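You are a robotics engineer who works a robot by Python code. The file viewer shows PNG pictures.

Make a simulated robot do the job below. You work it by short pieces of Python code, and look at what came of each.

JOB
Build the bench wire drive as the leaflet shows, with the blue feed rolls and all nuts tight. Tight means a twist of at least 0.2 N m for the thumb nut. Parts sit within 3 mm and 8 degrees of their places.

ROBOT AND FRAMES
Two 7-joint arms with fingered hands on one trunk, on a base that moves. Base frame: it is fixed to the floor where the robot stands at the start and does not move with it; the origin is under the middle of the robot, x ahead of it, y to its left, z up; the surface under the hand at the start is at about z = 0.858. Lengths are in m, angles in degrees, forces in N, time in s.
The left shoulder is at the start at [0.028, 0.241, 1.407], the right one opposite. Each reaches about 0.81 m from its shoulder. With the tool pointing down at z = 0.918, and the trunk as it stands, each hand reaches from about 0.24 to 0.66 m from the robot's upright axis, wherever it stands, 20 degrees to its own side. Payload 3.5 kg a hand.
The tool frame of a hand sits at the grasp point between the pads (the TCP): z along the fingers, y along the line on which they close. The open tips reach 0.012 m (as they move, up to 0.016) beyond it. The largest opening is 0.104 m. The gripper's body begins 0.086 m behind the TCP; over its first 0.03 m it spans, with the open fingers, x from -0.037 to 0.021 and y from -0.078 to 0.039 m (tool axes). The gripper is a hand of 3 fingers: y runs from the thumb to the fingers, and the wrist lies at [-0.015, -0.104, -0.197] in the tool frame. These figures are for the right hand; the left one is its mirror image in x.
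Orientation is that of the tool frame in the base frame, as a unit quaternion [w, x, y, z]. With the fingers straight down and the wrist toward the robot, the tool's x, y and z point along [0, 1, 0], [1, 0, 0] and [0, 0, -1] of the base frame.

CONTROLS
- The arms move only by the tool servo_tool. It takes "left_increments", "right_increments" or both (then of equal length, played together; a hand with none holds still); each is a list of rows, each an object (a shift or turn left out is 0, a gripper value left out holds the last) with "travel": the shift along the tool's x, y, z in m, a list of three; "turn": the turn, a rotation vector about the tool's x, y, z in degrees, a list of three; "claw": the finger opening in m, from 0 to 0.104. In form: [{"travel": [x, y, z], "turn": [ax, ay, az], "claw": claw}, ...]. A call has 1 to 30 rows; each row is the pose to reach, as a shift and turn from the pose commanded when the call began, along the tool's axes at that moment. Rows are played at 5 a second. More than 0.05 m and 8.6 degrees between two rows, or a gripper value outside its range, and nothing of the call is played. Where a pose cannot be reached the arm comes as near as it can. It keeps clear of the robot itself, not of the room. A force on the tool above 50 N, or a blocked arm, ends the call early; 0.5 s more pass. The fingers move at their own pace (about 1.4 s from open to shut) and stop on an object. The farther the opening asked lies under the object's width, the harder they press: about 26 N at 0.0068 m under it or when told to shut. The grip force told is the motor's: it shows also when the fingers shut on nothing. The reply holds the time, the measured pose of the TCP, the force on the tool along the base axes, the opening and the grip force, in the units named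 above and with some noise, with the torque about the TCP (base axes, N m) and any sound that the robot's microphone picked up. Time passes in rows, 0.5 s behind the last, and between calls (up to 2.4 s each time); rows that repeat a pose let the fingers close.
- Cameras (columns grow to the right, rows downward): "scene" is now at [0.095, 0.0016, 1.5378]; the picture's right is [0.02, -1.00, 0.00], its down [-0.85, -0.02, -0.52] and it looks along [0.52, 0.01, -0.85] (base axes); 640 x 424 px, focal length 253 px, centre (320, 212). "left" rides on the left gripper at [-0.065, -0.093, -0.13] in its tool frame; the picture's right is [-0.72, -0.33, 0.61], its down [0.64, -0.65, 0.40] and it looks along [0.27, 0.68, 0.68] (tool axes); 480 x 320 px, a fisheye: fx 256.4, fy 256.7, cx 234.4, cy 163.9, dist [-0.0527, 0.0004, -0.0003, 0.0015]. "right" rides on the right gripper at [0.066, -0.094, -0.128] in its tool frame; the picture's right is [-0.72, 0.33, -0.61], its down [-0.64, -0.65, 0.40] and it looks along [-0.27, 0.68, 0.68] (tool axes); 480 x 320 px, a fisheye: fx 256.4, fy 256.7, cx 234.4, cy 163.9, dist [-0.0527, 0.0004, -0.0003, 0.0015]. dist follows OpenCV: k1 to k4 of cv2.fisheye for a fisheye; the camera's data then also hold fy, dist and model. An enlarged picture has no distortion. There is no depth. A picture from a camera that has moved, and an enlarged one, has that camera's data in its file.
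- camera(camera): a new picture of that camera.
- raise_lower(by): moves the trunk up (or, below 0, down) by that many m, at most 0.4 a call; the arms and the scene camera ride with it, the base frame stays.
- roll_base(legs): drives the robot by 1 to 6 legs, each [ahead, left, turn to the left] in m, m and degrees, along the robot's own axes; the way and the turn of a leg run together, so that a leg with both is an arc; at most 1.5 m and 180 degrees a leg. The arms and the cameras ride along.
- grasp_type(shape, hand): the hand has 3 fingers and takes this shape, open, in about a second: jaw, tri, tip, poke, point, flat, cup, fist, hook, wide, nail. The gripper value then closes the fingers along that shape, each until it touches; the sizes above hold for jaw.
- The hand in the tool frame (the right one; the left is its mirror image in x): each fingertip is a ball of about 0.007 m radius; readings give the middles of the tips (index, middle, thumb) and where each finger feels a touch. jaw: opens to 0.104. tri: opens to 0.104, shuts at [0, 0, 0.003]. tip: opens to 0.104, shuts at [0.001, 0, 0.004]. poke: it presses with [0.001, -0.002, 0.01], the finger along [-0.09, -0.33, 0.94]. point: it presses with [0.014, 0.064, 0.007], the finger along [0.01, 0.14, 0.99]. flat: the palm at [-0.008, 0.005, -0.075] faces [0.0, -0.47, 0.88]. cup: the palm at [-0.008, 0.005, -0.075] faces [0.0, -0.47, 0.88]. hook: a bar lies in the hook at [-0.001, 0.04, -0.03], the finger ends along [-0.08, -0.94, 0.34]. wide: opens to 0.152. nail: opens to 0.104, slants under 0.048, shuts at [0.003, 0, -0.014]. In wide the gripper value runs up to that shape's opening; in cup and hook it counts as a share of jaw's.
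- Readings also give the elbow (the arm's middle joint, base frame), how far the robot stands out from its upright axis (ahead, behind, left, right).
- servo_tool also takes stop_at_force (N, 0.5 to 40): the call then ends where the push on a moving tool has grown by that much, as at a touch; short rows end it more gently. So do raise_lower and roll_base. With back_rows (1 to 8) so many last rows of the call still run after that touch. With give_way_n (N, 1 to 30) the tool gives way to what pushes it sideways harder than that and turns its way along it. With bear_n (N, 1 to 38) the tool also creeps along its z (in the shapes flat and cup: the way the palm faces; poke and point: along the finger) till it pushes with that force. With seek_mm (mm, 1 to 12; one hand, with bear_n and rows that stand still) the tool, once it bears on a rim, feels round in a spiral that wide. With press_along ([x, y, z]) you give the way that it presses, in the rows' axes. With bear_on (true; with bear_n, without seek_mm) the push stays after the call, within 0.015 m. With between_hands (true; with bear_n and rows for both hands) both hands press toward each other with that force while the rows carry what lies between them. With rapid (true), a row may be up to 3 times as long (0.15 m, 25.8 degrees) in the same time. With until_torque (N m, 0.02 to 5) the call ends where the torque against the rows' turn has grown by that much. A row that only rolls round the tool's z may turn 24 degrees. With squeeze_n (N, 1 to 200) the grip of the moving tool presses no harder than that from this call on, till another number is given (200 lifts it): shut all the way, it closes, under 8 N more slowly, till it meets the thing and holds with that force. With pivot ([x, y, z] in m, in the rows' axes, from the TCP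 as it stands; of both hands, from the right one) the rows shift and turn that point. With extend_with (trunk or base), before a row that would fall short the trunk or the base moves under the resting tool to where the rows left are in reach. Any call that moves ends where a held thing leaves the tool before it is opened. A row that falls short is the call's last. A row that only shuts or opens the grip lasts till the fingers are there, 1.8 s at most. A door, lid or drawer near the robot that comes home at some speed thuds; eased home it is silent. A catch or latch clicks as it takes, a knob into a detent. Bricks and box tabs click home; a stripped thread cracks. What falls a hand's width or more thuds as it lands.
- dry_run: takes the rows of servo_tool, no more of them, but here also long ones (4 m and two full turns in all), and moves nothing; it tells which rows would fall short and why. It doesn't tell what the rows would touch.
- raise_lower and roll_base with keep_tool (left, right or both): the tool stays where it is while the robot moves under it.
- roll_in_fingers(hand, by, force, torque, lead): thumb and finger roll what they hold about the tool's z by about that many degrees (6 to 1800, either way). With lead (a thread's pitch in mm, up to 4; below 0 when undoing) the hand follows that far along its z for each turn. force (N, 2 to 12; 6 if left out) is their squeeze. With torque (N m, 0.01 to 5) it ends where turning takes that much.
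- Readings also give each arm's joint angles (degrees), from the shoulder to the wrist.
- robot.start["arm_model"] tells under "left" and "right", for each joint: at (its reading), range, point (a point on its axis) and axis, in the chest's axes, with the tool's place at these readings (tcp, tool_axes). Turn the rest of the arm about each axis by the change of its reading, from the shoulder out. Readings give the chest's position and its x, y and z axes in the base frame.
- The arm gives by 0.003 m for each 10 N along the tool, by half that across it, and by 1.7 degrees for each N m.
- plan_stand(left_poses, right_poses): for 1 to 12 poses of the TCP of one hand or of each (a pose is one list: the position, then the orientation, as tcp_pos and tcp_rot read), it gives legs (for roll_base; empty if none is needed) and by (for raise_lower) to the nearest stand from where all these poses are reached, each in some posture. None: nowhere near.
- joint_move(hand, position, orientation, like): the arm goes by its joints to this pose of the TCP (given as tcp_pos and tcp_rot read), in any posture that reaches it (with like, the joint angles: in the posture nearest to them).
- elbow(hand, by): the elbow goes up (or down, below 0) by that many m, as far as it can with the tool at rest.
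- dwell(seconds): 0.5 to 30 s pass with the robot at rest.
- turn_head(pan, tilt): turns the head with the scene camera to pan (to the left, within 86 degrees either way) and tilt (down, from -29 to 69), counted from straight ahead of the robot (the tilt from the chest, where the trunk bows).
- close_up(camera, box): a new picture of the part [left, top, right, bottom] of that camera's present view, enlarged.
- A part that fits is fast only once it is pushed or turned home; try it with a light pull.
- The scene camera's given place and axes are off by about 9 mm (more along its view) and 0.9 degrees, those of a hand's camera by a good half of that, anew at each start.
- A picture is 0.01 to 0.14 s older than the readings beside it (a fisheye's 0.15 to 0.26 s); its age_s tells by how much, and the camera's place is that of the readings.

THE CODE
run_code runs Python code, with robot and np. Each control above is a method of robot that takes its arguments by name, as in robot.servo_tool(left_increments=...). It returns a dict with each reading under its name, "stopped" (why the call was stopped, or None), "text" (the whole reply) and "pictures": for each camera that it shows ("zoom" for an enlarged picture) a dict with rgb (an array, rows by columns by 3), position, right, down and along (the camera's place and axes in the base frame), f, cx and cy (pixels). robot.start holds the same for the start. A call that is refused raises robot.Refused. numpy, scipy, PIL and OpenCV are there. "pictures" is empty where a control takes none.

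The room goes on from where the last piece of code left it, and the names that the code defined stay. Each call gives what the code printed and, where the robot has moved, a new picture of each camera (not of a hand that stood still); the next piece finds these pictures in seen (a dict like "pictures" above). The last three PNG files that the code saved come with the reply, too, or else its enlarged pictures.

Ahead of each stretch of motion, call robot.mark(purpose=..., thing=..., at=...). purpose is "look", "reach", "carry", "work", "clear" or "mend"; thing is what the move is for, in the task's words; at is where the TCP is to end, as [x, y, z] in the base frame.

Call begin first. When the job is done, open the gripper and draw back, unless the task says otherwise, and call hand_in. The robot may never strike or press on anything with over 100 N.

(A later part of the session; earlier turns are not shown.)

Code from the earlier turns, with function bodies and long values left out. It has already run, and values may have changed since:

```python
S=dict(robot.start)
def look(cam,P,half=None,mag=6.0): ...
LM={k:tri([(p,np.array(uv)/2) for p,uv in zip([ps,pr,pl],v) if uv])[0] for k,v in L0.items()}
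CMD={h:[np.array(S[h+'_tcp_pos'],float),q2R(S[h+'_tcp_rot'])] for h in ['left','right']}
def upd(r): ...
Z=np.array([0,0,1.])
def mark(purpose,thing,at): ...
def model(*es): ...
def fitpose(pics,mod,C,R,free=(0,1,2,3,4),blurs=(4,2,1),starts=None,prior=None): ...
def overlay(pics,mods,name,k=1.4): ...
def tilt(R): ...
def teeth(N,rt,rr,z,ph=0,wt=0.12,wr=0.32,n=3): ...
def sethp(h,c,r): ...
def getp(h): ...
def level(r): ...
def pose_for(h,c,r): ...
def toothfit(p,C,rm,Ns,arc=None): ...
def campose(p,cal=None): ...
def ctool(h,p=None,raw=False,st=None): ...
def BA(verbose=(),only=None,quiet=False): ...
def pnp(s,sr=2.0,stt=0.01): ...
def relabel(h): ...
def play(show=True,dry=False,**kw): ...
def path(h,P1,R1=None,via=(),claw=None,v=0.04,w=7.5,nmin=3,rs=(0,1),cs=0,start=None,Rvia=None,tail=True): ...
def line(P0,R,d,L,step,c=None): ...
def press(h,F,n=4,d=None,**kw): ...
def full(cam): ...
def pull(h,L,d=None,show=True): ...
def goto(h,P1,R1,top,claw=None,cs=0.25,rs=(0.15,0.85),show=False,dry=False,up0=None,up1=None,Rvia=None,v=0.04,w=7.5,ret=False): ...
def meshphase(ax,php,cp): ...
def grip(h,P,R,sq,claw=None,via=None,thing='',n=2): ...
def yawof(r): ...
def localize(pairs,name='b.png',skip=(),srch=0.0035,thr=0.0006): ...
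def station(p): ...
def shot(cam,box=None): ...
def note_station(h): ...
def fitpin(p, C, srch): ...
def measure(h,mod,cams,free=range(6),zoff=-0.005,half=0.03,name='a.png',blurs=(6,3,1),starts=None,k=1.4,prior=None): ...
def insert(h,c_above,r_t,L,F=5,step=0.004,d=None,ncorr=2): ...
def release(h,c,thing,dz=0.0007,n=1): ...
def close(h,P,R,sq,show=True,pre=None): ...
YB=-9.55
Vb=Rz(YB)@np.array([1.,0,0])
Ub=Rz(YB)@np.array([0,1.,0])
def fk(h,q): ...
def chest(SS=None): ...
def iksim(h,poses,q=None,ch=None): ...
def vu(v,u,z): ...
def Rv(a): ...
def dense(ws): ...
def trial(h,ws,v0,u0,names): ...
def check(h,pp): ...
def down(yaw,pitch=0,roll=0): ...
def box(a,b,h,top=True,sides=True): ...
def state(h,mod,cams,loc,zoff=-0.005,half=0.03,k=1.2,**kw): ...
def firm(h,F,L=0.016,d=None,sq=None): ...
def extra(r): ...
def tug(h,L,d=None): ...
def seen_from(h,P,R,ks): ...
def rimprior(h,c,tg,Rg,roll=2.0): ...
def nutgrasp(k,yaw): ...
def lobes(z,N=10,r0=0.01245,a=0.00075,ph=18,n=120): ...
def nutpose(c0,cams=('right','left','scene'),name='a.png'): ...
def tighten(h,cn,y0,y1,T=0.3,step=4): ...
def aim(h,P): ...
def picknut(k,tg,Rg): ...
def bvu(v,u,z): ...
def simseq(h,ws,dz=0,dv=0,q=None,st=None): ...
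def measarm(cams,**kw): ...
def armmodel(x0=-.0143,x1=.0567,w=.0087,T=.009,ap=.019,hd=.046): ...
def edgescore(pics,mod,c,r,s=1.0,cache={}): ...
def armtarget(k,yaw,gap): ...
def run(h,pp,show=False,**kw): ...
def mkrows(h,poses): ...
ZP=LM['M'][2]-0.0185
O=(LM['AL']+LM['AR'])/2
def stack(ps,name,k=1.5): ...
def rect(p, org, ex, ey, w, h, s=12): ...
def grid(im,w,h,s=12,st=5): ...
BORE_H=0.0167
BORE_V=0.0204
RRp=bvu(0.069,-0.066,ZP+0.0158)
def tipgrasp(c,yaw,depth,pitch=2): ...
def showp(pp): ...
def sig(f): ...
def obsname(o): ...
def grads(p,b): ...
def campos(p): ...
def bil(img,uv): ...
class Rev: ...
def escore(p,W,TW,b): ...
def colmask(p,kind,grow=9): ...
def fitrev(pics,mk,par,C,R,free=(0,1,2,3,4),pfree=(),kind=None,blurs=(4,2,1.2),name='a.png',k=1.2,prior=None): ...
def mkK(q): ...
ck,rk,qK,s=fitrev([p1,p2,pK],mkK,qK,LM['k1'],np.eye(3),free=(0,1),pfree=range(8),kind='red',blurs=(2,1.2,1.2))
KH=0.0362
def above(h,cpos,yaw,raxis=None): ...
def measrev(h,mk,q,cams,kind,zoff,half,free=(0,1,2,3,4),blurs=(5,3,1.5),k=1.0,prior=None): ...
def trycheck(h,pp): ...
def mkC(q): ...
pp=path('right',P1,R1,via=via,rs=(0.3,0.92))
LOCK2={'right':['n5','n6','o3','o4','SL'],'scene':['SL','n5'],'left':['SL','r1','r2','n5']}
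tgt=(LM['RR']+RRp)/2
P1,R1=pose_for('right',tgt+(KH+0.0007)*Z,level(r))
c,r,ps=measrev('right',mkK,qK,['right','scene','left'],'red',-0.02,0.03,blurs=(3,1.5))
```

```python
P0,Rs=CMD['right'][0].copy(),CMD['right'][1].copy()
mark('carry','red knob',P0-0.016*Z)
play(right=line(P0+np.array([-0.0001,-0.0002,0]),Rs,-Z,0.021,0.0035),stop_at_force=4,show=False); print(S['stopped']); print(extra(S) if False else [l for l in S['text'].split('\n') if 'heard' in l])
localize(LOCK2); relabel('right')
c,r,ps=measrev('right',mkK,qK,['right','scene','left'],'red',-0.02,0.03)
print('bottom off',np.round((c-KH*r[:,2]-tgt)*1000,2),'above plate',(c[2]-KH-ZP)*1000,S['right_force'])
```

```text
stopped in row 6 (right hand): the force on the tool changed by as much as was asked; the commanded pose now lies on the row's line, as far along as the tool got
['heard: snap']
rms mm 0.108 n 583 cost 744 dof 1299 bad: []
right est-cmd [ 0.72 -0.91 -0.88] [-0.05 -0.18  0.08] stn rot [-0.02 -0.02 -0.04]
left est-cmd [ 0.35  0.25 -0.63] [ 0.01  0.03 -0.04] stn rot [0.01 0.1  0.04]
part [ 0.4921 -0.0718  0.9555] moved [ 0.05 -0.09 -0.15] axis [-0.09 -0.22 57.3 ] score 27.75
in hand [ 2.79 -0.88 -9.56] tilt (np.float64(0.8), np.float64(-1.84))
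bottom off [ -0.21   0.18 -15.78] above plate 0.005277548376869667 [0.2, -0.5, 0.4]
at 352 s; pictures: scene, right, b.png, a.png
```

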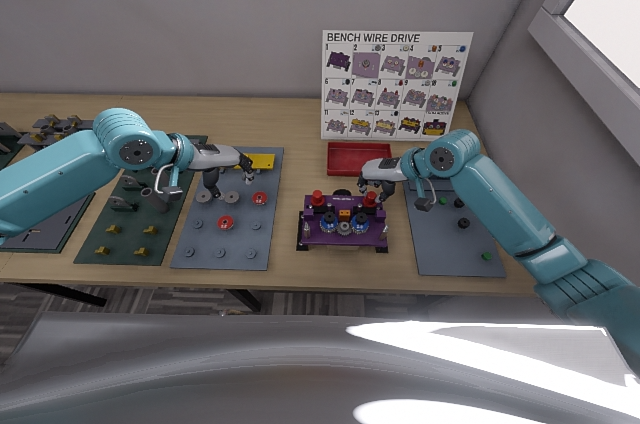

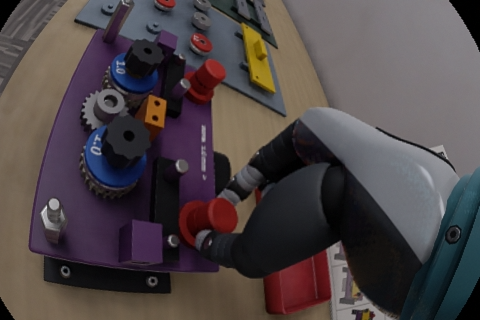

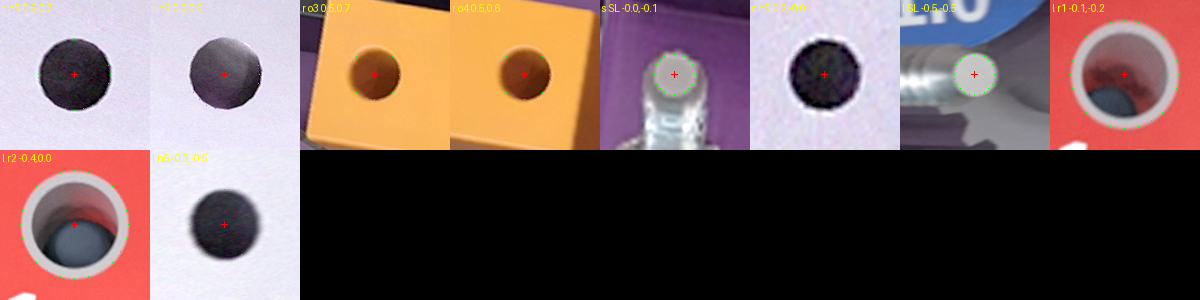

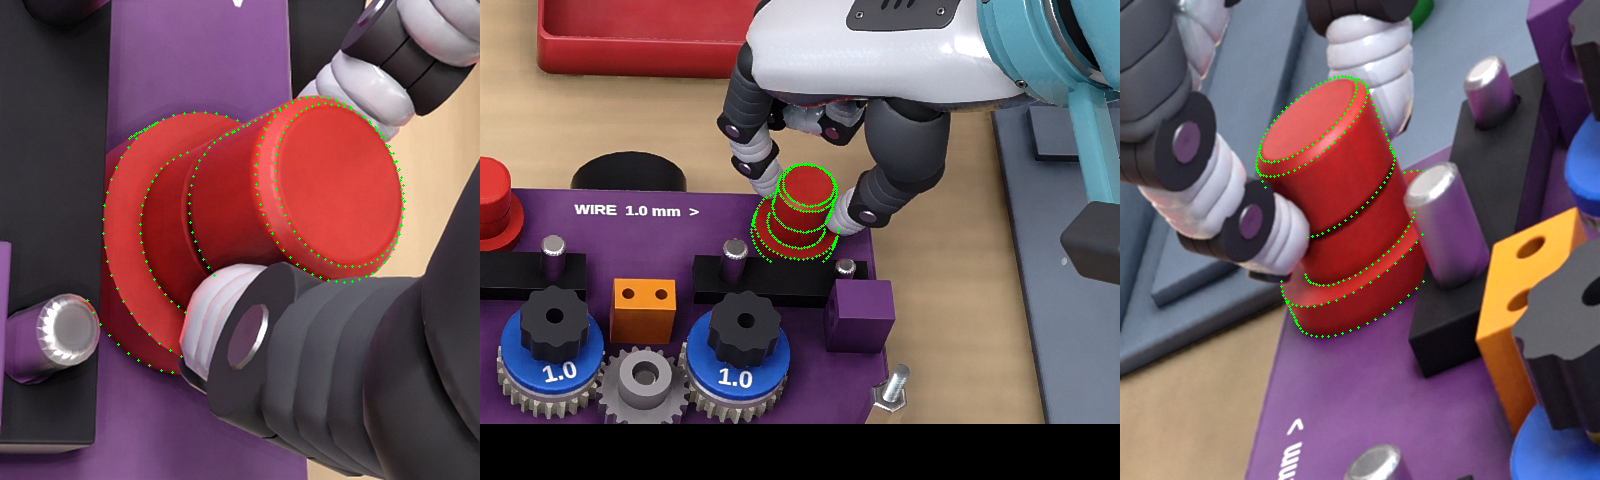

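```python
mark('work','red knob',CMD['right'][0]+0.002*Z)
tug('right',0.002)
localize(LOCK2); relabel('right')
c,r,ps=measrev('right',mkK,qK,['right','scene','left'],'red',-0.02,0.03,blurs=(3,1.5))
print('above plate',(c[2]-KH-ZP)*1000); kR=c.copy()
if c[2]-KH-ZP<0.0005: release('right',0.034,'red knob')
pw=[look('left',LM['w1']-0.005*Z,0.026),look('scene',LM['w1']-0.005*Z,0.026),look('right',LM['w1']-0.005*Z,0.026)]
stack(pw,'c.png',1.0)
APL=bvu(0.0415,0.036,ZP+0.028);APR=bvu(0.0415,-0.036,ZP+0.028)
for w,ap in(('w1',APL),('w1',APR),('w2',APL),('w2',APR)):
  for y1 in (-55,-40):
    print('--',w,y1)
    simseq('left',[(w,LM[w],down(y1,2)),('up',LM[w]+0.1*Z,down(y1,2)),('ap',ap+0.02*Z,down(YB-90,2)),('dn',ap-0.007*Z,down(YB-90,2))])
```

```text
pull moved [ 0.  -0.1  0.5] [0.52, -0.22, -3.13] []
rms mm 0.108 n 593 cost 757 dof 1322 bad: []
right est-cmd [-0.17 -0.09 -1.58] [0.09 0.06 0.01] stn rot [0.02 0.06 0.  ]
left est-cmd [ 0.44  0.2  -0.47] [ 0.    0.03 -0.06] stn rot [0.03 0.1  0.05]
part [ 0.4919 -0.0719  0.9555] moved [ 0.01  0.09 -0.39] axis [-0.15 -0.24 57.3 ] score 27.61
in hand [ 2.85 -0.82 -9.17] tilt (np.float64(0.77), np.float64(-1.72))
above plate 0.03780423211041661
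released [0.4935, -0.0718, 0.9504] [-0.6, 0.4, 0.0] 0.0328 None
-- w1 -55
w1: elbow u 0.573 z 1.15 err 0 margin [102.  70.  94.  39.  90.  64. 143.] q [ 36.  47. -53.  82.  74. -41. -29.]
up: elbow u 0.589 z 1.17 err 0 margin [105.  74.  95.  48.  90.  64. 150.] q [ 42.  54. -50.  96.  74. -51. -17.]
ap: elbow u 0.445 z 1.15 err 0 margin [110.  42.  82.  46.  89.  52. 135.] q [ 53.  19. -65.  87.  75. -63. -37.]
dn: elbow u 0.440 z 1.14 err 0 margin [117.  42.  81.  59.  89.  53. 131.] q [ 51.  19. -66.  83.  75. -61. -41.]
-- w1 -40
w1: elbow u 0.575 z 1.14 err 0 margin [ 98.  70.  96.  36. 107.  64. 169.] q [ 32.  47. -51.  89.  52. -39.   2.]
up: elbow u 0.589 z 1.16 err 0 margin [101.  74.  98.  41. 108.  63. 164.] q [ 38.  54. -47. 103.  56. -52.   8.]
ap: elbow u 0.444 z 1.15 err 0 margin [106.  42.  82.  40.  89.  51. 134.] q [ 53.  19. -65.  87.  75. -64. -38.]
dn: elbow u 0.440 z 1.14 err 0 margin [117.  42.  82.  59.  90.  52. 131.] q [ 51.  19. -65.  83.  74. -61. -41.]
-- w1 -55
w1: elbow u 0.573 z 1.15 err 0 margin [102.  70.  94.  39.  90.  64. 143.] q [ 36.  47. -53.  82.  74. -41. -29.]
up: elbow u 0.589 z 1.17 err 0 margin [105.  74.  95.  48.  90.  64. 150.] q [ 42.  54. -50.  96.  74. -51. -17.]
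ap: elbow u 0.383 z 1.15 err 0 margin [110.  31.  79.  45.  92.  53. 138.] q [ 56.   8. -68.  78.  71. -62. -34.]
dn: elbow u 0.378 z 1.14 err 0 margin [116.  30.  79.  68.  93.  54. 135.] q [ 53.   7. -68.  74.  71. -59. -37.]
-- w1 -40
w1: elbow u 0.575 z 1.14 err 0 margin [ 98.  70.  96.  36. 107.  64. 169.] q [ 32.  47. -51.  89.  52. -39.   2.]
up: elbow u 0.589 z 1.16 err 0 margin [101.  74.  98.  41. 108.  63. 164.] q [ 38.  54. -47. 103.  56. -52.   8.]
ap: elbow u 0.382 z 1.14 err 0 margin [106.  31.  80.  40.  93.  53. 138.] q [ 55.   8. -67.  78.  71. -62. -34.]
dn: elbow u 0.378 z 1.14 err 0 margin [116.  30.  79.  68.  94.  54. 134.] q [ 53.   7. -68.  74.  70. -60. -38.]
-- w2 -55
w2: elbow u 0.590 z 1.16 err 0 margin [101.  74.  97.  37.  74.  64. 124.] q [ 35.  51. -48.  74.  90. -43. -48.]
up: elbow u 0.608 z 1.19 err 0 margin [103.  79.  99.  55.  76.  65. 132.] q [ 40.  61. -47.  89.  88. -50. -34.]
ap: elbow u 0.445 z 1.15 err 0 margin [107.  42.  82.  46.  79.  52. 135.] q [ 53.  19. -65.  87.  75. -63. -37.]
dn: elbow u 0.440 z 1.14 err 0 margin [117.  42.  81.  59.  89.  53. 131.] q [ 51.  19. -66.  83.  75. -61. -41.]
-- w2 -40
w2: elbow u 0.599 z 1.17 err 0 margin [ 98.  77.  97.  35.  93.  64. 155.] q [ 32.  54. -50.  82.  71. -35. -17.]
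up: elbow u 0.615 z 1.19 err 0 margin [100.  82.  99.  47.  93.  69. 161.] q [ 37.  63. -46.  97.  71. -46.  -7.]
ap: elbow u 0.445 z 1.15 err 0 margin [104.  42.  82.  42.  89.  51. 135.] q [ 53.  19. -65.  87.  75. -64. -37.]
dn: elbow u 0.440 z 1.14 err 0 margin [117.  42.  81.  59.  89.  53. 131.] q [ 51.  19. -66.  83.  74. -61. -41.]
-- w2 -55
w2: elbow u 0.590 z 1.16 err 0 margin [101.  74.  97.  37.  74.  64. 124.] q [ 35.  51. -48.  74.  90. -43. -48.]
up: elbow u 0.608 z 1.19 err 0 margin [103.  79.  99.  55.  76.  65. 132.] q [ 40.  61. -47.  89.  88. -50. -34.]
ap: elbow u 0.383 z 1.15 err 0 margin [107.  31.  79.  46.  80.  53. 138.] q [ 56.   8. -68.  78.  71. -62. -34.]
dn: elbow u 0.378 z 1.14 err 0 margin [115.  30.  79.  68.  93.  54. 135.] q [ 54.   7. -68.  74.  71. -59. -37.]
-- w2 -40
w2: elbow u 0.599 z 1.17 err 0 margin [ 98.  77.  97.  35.  93.  64. 155.] q [ 32.  54. -50.  82.  71. -35. -17.]
up: elbow u 0.615 z 1.19 err 0 margin [100.  82.  99.  47.  93.  69. 161.] q [ 37.  63. -46.  97.  71. -46.  -7.]
ap: elbow u 0.383 z 1.15 err 0 margin [104.  31.  80.  42.  93.  53. 138.] q [ 55.   8. -67.  78.  71. -62. -34.]
dn: elbow u 0.378 z 1.14 err 0 margin [116.  30.  79.  68.  93.  54. 134.] q [ 53.   7. -68.  74.  71. -59. -38.]
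at 354 s; pictures: scene, right, b.png, a.png, c.png
```

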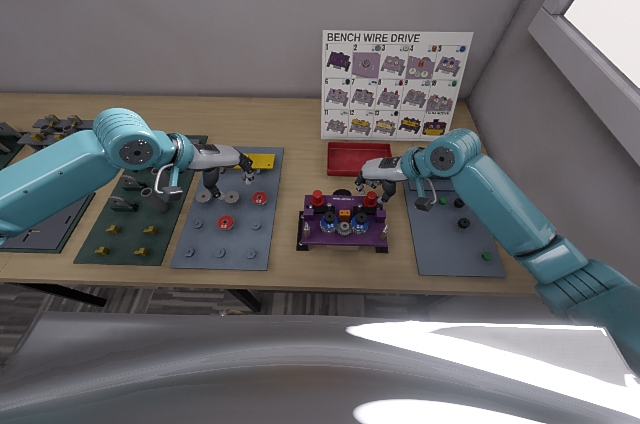

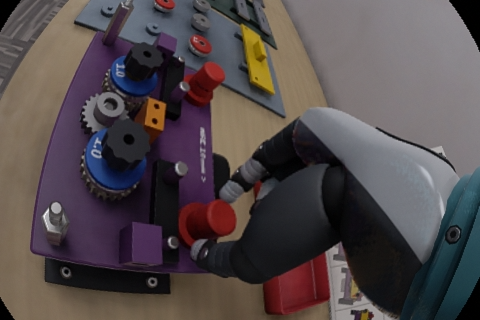

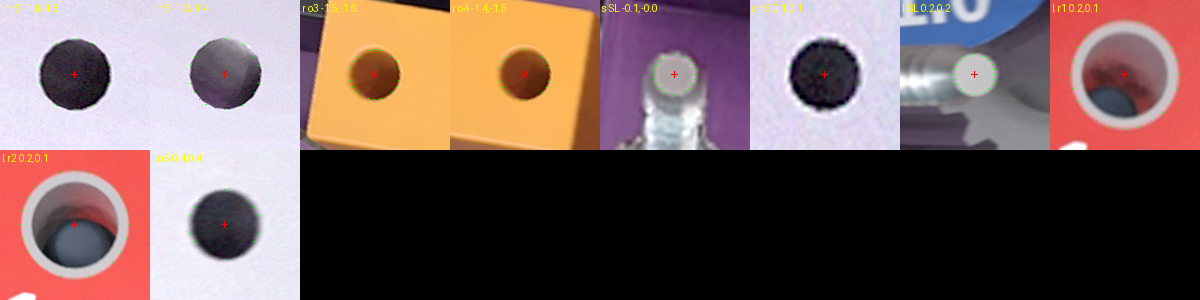

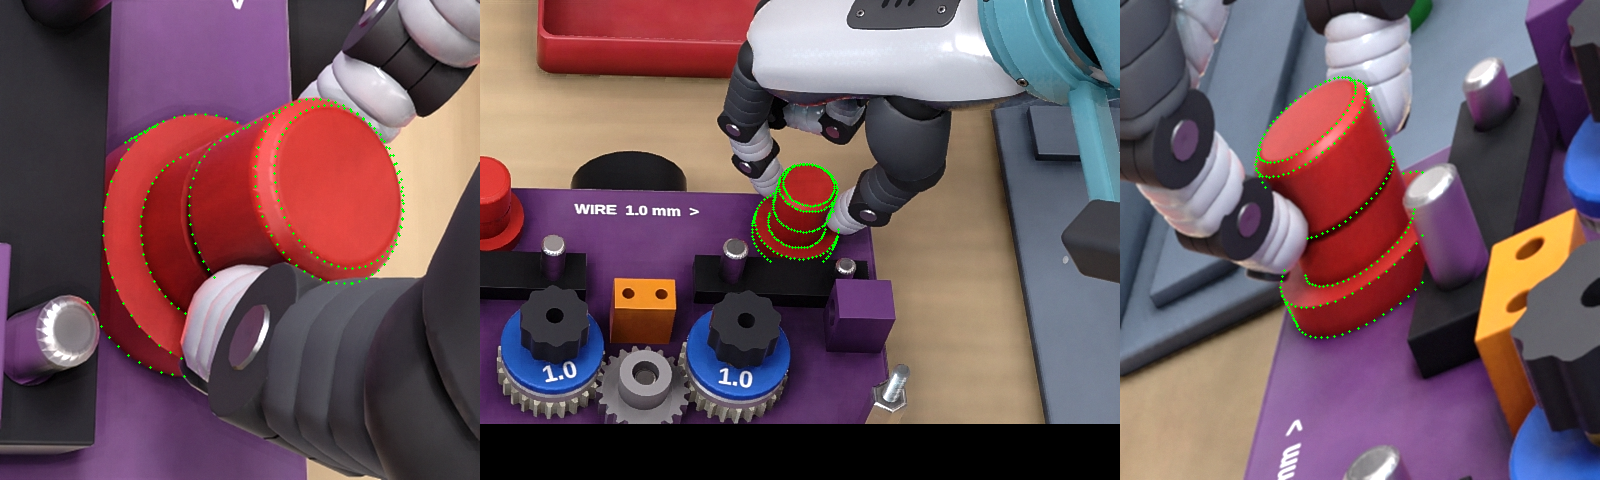

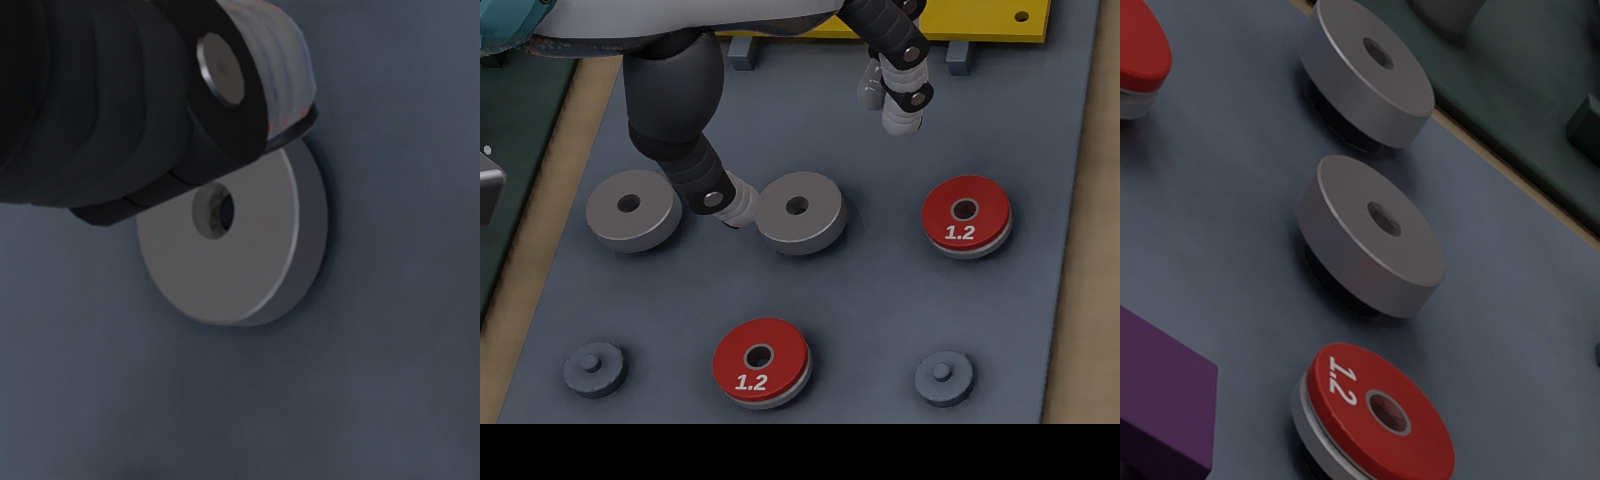

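```python
localize({'right':['n5','n6','o3','o4','SL','SR'],'scene':['SL','SR','n5','n6'],'left':['SL','r1','r2','n5']}); relabel('right')
def mkP(q):
    rt,rb,zc,zb=q
    return Rev([(rb,zb,zc),(rt,zc,0)],[(rt,0),(rb,zc),(rb,zb)],[(rb,zb,zc)])
qP=[0.004,0.005,-0.001,-0.0188]
AP2={}
for nm,ap,fn in(('L',APL,'a.png'),('R',APR,'b.png')):
    pp_=[look(cm,ap-0.008*Z,0.016) for cm in('right','scene','left')]
    c,_,q,s=fitrev(pp_,mkP,qP,ap,np.eye(3),free=(0,1,2),pfree=(0,1,2,3),name=fn,k=1.0,blurs=(3,2,1.2))
    AP2[nm]=c; print(nm,np.round(np.r_[(c-O)@Vb,(c-O)@Ub,c[2]-ZP]*1000,2),q*1000,s)
def mkW(q):
    rt,rb,zc,zb,rh=q
    return Rev([(rb,zb,0.0)],[(rt,0),(rb,zc),(rb,zb),(rh,0)],[(rb,zb,zc)])
qW=[0.0195,0.02,-0.0006,-0.0116,0.00535]
c,_,qW,s=fitrev(pw,mkW,qW,LM['w1'],np.eye(3),free=(0,1,2),pfree=range(5),name='c.png',k=1.0,blurs=(2,1.2))
print((c-LM['w1'])*1000,qW*1000,s)
```

```text
rms mm 0.108 n 606 cost 776 dof 1351 bad: []
right est-cmd [ 0.25 -0.04 -0.47] [ 0.03 -0.02  0.08] stn rot [ 0.08 -0.01 -0.04]
left est-cmd [ 0.15  0.33 -0.41] [ 0.    0.03 -0.06] stn rot [0.02 0.11 0.05]
L [41.26 36.46 29.09] [  4.7272   4.937   -0.2152 -19.4921] 20.40326637127043
R [ 41.75 -36.2   28.79] [  5.0027   4.9361  -0.1101 -19.2111] 20.28769436054604
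[ 0.5389  0.2219 -0.7418] [ 19.9572  19.7967  -0.6694 -11.5843   5.1183] 22.483933707175915
at 354 s; pictures: a.png, b.png, c.png
```

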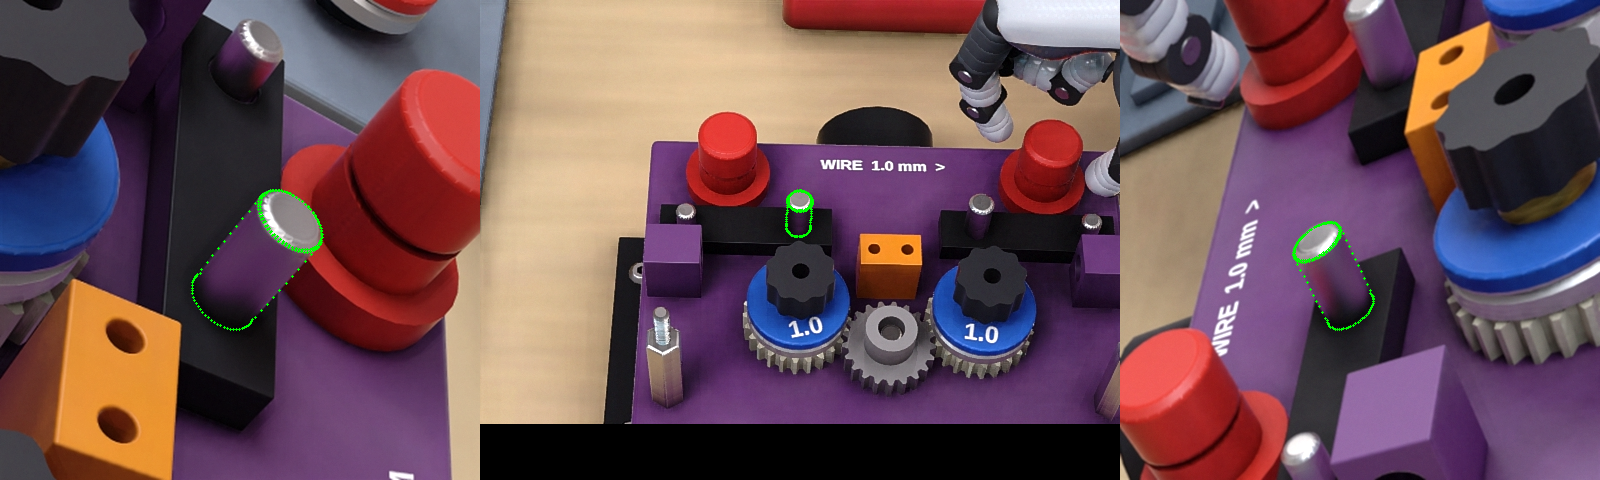

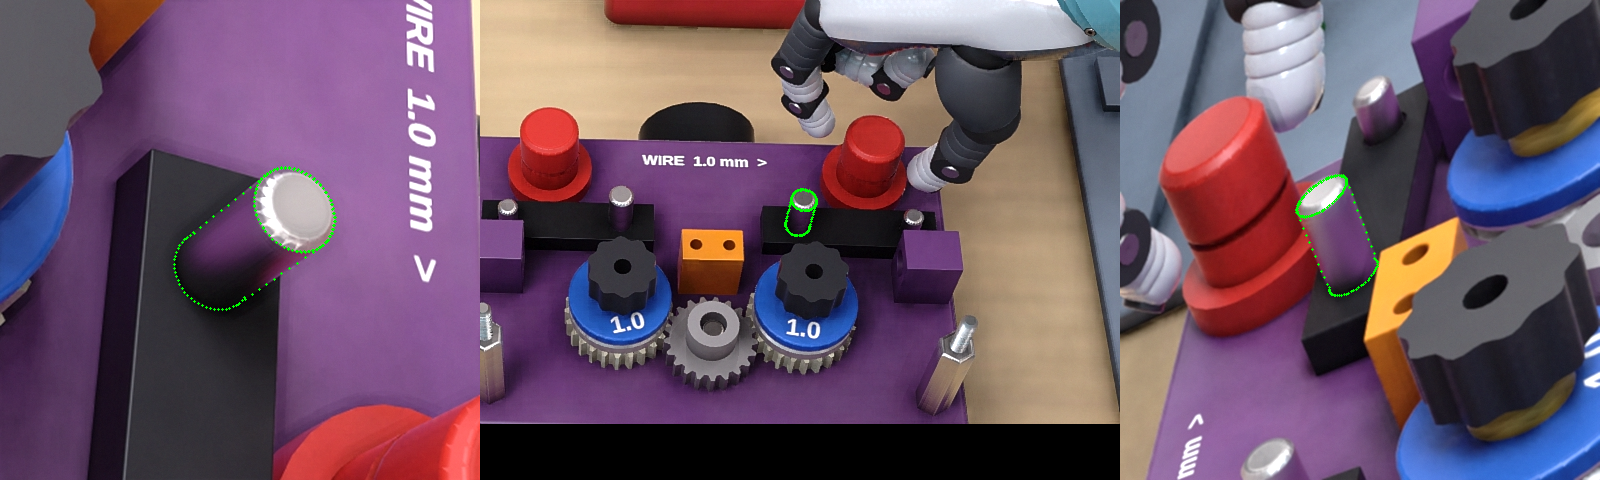

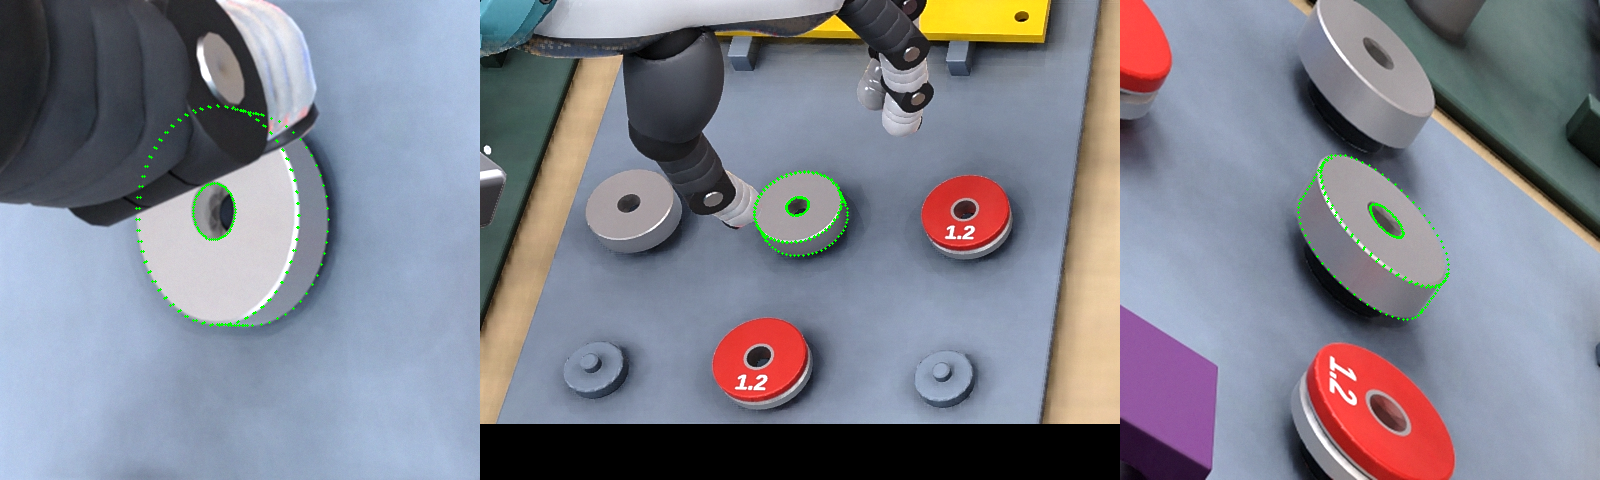

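```python
qW=np.array([0.0197,0.0199,-0.0005,-0.0118,0.0052]); WH=0.012
APL=AP2['L'].copy();APR=AP2['R'].copy();APL[2]=APR[2]=ZP+0.0298
P0=CMD['right'][0].copy()
for yw,(v,u) in ((45,(0.085,-0.2)),(35,(0.085,-0.2)),(25,(0.09,-0.19))):
    Pw=bvu(v,u,0.975);Rw=down(yw,2)
    ppr=path('right',Pw,Rw,via=[P0+0.03*Z,P0+0.04*Z],claw=0.030,rs=(0.3,1),cs=0.5)
    print(yw); trycheck('right',ppr)
    for y1 in (20,0):
        simseq('right',[('w',Pw,Rw),('c1',LM['c1'],down(y1,2))])
showp(ppr)
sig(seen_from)
```

```text
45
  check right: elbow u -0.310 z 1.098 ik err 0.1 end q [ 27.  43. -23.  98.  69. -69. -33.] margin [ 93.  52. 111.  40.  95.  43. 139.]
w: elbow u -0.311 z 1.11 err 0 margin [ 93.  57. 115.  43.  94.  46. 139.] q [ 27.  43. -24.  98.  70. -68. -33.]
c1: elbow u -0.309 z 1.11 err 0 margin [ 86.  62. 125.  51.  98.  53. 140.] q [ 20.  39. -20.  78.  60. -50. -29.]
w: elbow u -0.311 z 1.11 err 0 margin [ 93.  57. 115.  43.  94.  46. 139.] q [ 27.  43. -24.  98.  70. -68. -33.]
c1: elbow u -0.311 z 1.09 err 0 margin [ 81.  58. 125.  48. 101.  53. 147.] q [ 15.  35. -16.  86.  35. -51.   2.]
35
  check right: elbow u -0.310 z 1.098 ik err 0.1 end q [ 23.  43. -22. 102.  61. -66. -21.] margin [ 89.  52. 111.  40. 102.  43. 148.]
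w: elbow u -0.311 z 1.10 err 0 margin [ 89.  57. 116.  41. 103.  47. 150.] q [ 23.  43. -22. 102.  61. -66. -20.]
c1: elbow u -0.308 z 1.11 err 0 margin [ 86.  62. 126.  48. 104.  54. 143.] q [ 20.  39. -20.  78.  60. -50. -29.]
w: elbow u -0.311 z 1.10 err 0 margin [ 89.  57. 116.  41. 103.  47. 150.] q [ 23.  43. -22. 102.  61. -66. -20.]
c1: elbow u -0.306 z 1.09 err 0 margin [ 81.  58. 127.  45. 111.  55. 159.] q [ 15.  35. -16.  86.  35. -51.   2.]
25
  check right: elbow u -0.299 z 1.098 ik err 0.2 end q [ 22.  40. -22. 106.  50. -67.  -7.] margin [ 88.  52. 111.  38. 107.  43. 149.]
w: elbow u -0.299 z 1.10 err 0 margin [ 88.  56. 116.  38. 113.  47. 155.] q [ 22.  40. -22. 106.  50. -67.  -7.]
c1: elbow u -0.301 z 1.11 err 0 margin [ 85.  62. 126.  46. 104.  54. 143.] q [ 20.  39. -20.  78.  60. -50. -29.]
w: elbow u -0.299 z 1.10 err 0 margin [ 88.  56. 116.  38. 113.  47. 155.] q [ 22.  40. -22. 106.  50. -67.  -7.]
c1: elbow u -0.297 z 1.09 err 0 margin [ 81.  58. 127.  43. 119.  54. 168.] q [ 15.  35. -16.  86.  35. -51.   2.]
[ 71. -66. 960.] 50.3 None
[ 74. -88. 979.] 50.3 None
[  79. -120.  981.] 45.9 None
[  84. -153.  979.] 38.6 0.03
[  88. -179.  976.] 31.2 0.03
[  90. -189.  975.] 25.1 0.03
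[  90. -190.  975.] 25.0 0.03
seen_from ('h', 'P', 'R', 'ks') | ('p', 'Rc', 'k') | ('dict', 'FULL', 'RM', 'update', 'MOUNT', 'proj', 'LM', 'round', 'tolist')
at 354 s; pictures: none, as the robot has not moved
```

```python
def seenpts(h,P,R,pts):
    old={k:LM.get(k) for k in pts}; LM.update(pts)
    try: r=seen_from(h,P,R,list(pts))
    finally:
        for k,v in old.items():
            if v is None: LM.pop(k)
            else: LM[k]=v
    return r
for yw,(v,u) in ((20,(0.07,-0.175)),(15,(0.06,-0.18)),(25,(0.06,-0.165))):
    Pw=bvu(v,u,0.975);Rw=down(yw,2)
    ppr=goto('right',Pw,Rw,0.985,claw=0.030,rs=(0.3,0.9),cs=0.5,ret=True)
    print(yw); trycheck('right',ppr)
    print(seenpts('right',Pw,Rw,dict(a=APL,b=APR,n5_=LM['n5'],n6_=LM['n6'],o=LM['o3'],sr=LM['SR'],z=LM['z1'],bo=bvu(BORE_V,-0.097,ZP+BORE_H))))
showp(ppr)
```

```text
20
  check right: elbow u -0.299 z 1.097 ik err 0.1 end q [ 18.  39. -21. 113.  42. -69.   3.] margin [ 84.  52. 111.  31. 107.  43. 150.]
{'a': [87.0, 28.0], 'b': [101.0, 81.0], 'n5_': [52.0, 18.0], 'n6_': [57.0, 74.0], 'o': [70.0, 50.0], 'sr': [24.0, 122.0], 'z': [288.0, 222.0], 'bo': [94.0, 159.0]}
15
  check right: elbow u -0.302 z 1.096 ik err 0.1 end q [ 15.  39. -20. 117.  38. -70.   9.] margin [ 81.  52. 111.  27. 108.  42. 149.]
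{'a': [78.0, 26.0], 'b': [98.0, 78.0], 'n5_': [43.0, 20.0], 'n6_': [54.0, 75.0], 'o': [64.0, 50.0], 'sr': [28.0, 126.0], 'z': [286.0, 205.0], 'bo': [97.0, 157.0]}
25
  check right: elbow u -0.300 z 1.097 ik err 0.1 end q [ 18.  40. -22. 114.  45. -69.  -1.] margin [ 84.  52. 111.  30. 108.  42. 150.]
{'a': [112.0, 33.0], 'b': [126.0, 86.0], 'n5_': [79.0, 20.0], 'n6_': [84.0, 76.0], 'o': [96.0, 53.0], 'sr': [52.0, 119.0], 'z': [298.0, 236.0], 'bo': [116.0, 162.0]}
[ 71. -66. 959.] 50.3 None
[ 69. -81. 978.] 50.3 None
[  66. -109.  983.] 45.9 None
[  63. -137.  984.] 38.6 0.03
[  61. -160.  982.] 31.2 0.03
[  60. -165.  976.] 25.1 0.03
[  60. -165.  975.] 25.0 0.03
at 354 s; pictures: none, as the robot has not moved
```

```python
Pw=bvu(0.075,-0.165,0.978);Rw=down(17,2)
ppr=path('right',Pw,Rw,via=[P0+0.025*Z,P0+0.035*Z,P0+0.04*Z-0.01*Ub],claw=0.030,rs=(0.25,0.9),cs=0.5,v=0.02,w=5)
showp(ppr); assert trycheck('right',ppr)
def tipgraspL(c,yaw,depth,pitch=2):
    Rg=down(yaw,pitch)
    return c-depth*Z-Rg@np.array([-0.0007,-0.0003,0.0035]),Rg
Pg,Rg=tipgraspL(LM['w1'],-55,0.0035)
Ph=Pg+0.018*Z
ppl=path('left',Ph,Rg,via=[Ph+np.array([-0.005,-0.004,0.04])],claw=0.052,cs=0.0,v=0.025)
showp(ppl); trycheck('left',ppl)
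print(CMD['left'][0],S['left_shape'])
```

```text
[ 71. -66. 951.] 50.3 None
[ 71. -66. 960.] 50.3 None
[ 71. -69. 974.] 50.3 None
[ 72. -81. 982.] 49.2 None
[ 72. -96. 983.] 44.8 None
[  73. -112.  983.] 40.1 None
[  73. -127.  982.] 35.3 0.03
[  74. -142.  981.] 30.5 0.03
[  74. -153.  979.] 25.7 0.03
[  75. -160.  979.] 20.9 0.03
[  75. -164.  978.] 17.4 0.03
[  75. -165.  978.] 17.0 0.03
[  75. -165.  978.] 17.0 0.03
  check right: elbow u -0.286 z 1.096 ik err 0.2 end q [ 19.  37. -22. 114.  38. -71.   7.] margin [ 85.  52. 111.  30. 109.  42. 149.]
[ 52. 255. 995.] -55.2 0.052
[ 63. 265. 982.] -55.2 0.052
[ 75. 277. 966.] -55.1 0.052
[ 86. 288. 948.] -55.1 0.052
[ 96. 297. 929.] -55.1 0.052
[103. 305. 911.] -55.0 0.052
[105. 307. 900.] -55.0 0.052
[106. 308. 896.] -55.0 0.052
[106. 308. 895.] -55.0 0.052
  check left: elbow u 0.578 z 1.157 ik err 0.1 end q [ 37.  48. -52.  85.  73. -43. -26.] margin [103.  71.  95.  31.  91.  59. 146.]
[0.525  0.2446 0.9998] jaw
at 354 s; pictures: none, as the robot has not moved
```

```python
mark('reach','grey roller',Pg)
r_=robot.grasp_type(shape='tip',hand='left'); upd(r_)
ppl=path('left',Ph,Rg,via=[Ph+np.array([-0.005,-0.004,0.04])],claw=0.052,cs=0.0,v=0.025,nmin=len(ppr))
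n=max(len(ppl),len(ppr)); ppl+= [ppl[-1]]*(n-len(ppl)); ppr+=[ppr[-1]]*(n-len(ppr))
play(left=ppl,right=ppr,show=False); print(S['stopped'],S['left_tcp_pos'],S['right_tcp_pos'],S['left_opening'])
full('left');full('right');full('scene')
```

```text
None [0.5893, 0.2904, 0.8944] [0.482, -0.1705, 0.9811] 0.0519
at 358 s; pictures: scene, right, left
```

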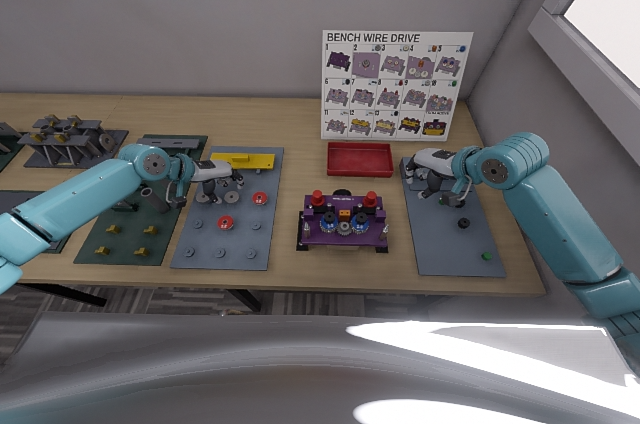

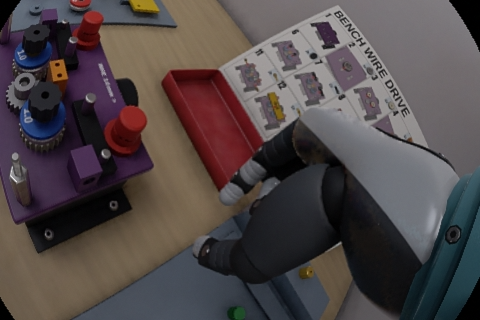

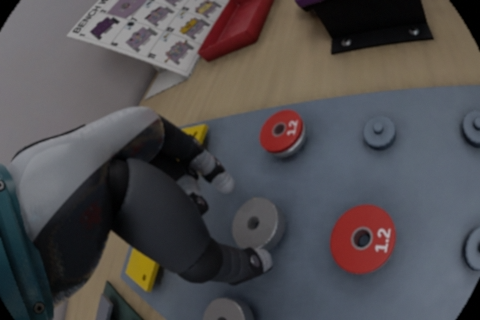

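```python
LOCW={'left':['r1','r2','w1'],'right':['n5','n6','o3','o4','SR','c1'],'scene':['SL','SR','n5','n6','r1','r2']}
localize(LOCW); relabel('left'); relabel('right')
pw=[look('left',LM['w1']-0.005*Z,0.026),look('scene',LM['w1']-0.005*Z,0.026)]
cw,_,_,s=fitrev(pw,mkW,qW,LM['w1'],np.eye(3),free=(0,1),k=1.0,blurs=(2,1.2))
print((cw-LM['w1'])*1000,s)
pRb=look('right',bvu(0.0205,-0.097,ZP+0.018),0.02)
a=grid(rect(pRb,bvu(0.0205,-0.097,ZP+0.015),Vb,Z,0.04,0.04),0.04,0.04)
b=grid(rect(pRb,bvu(0.0205,-0.086,ZP+0.0279),Vb,Ub,0.04,0.04),0.04,0.04)
pS=look('scene',bvu(0.0205,-0.086,ZP+0.018),0.02)
c3_=grid(rect(pS,bvu(0.0205,-0.086,ZP+0.0279),Vb,Ub,0.04,0.04),0.04,0.04)
stack([a,b,c3_],'c.png',1.0)
```

```text
rms mm 0.108 n 621 cost 800 dof 1387 bad: []
left est-cmd [0.11 0.65 0.  ] [-0.14  0.04  0.16] stn rot [-0.02  0.04 -0.02]
right est-cmd [-0.09  1.04  1.33] [-0.19 -0.45  0.14] stn rot [ 0.15  0.   -0.14]
[ 0.1612 -0.0651  0.    ] 17.532896939043084
at 358 s; pictures: b.png, a.png, c.png
```

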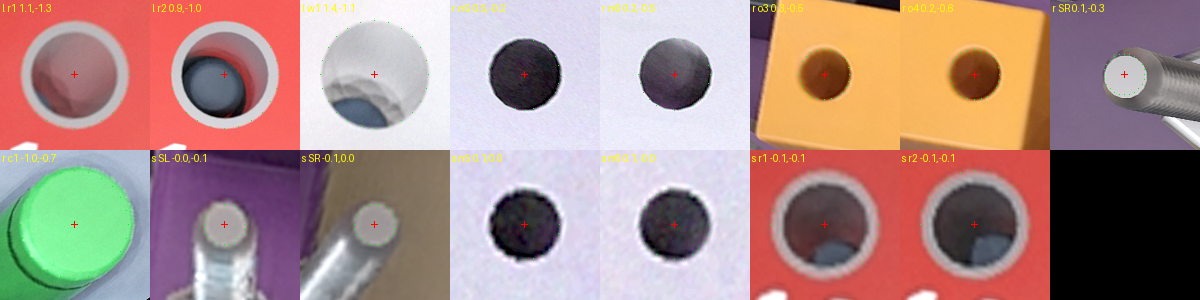

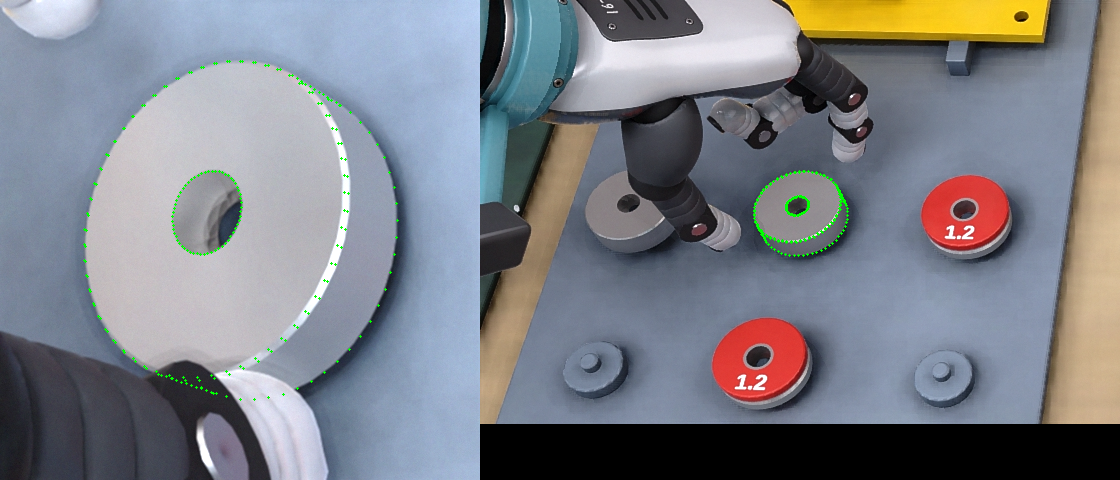

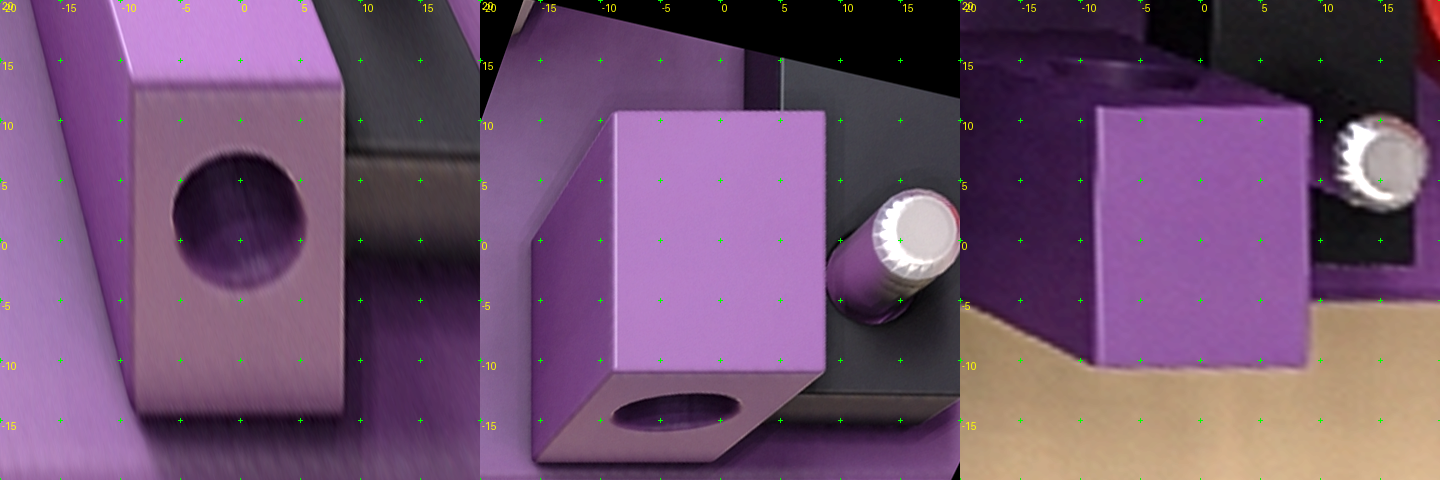

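```python
def cu(cam,box):
    r=robot.close_up(camera=cam,box=box); return r['pictures']['zoom']
a=cu('right',[225,45,295,115]); b=cu('right',[250,80,310,140]); c_=cu('scene',[322,85,462,140])
def gain(p):
    a=p['rgb'].astype(float); return np.clip(a*240/np.percentile(a,95),0,255).astype(np.uint8)
stack([gain(a),gain(b)],'a.png',1.5)
c1=cu('scene',[322,84,392,140]); c2=cu('scene',[388,84,458,140])
stack([gain(c1),gain(c2)],'b.png',1.5)
```

```text
at 358 s; pictures: a.png, b.png
```

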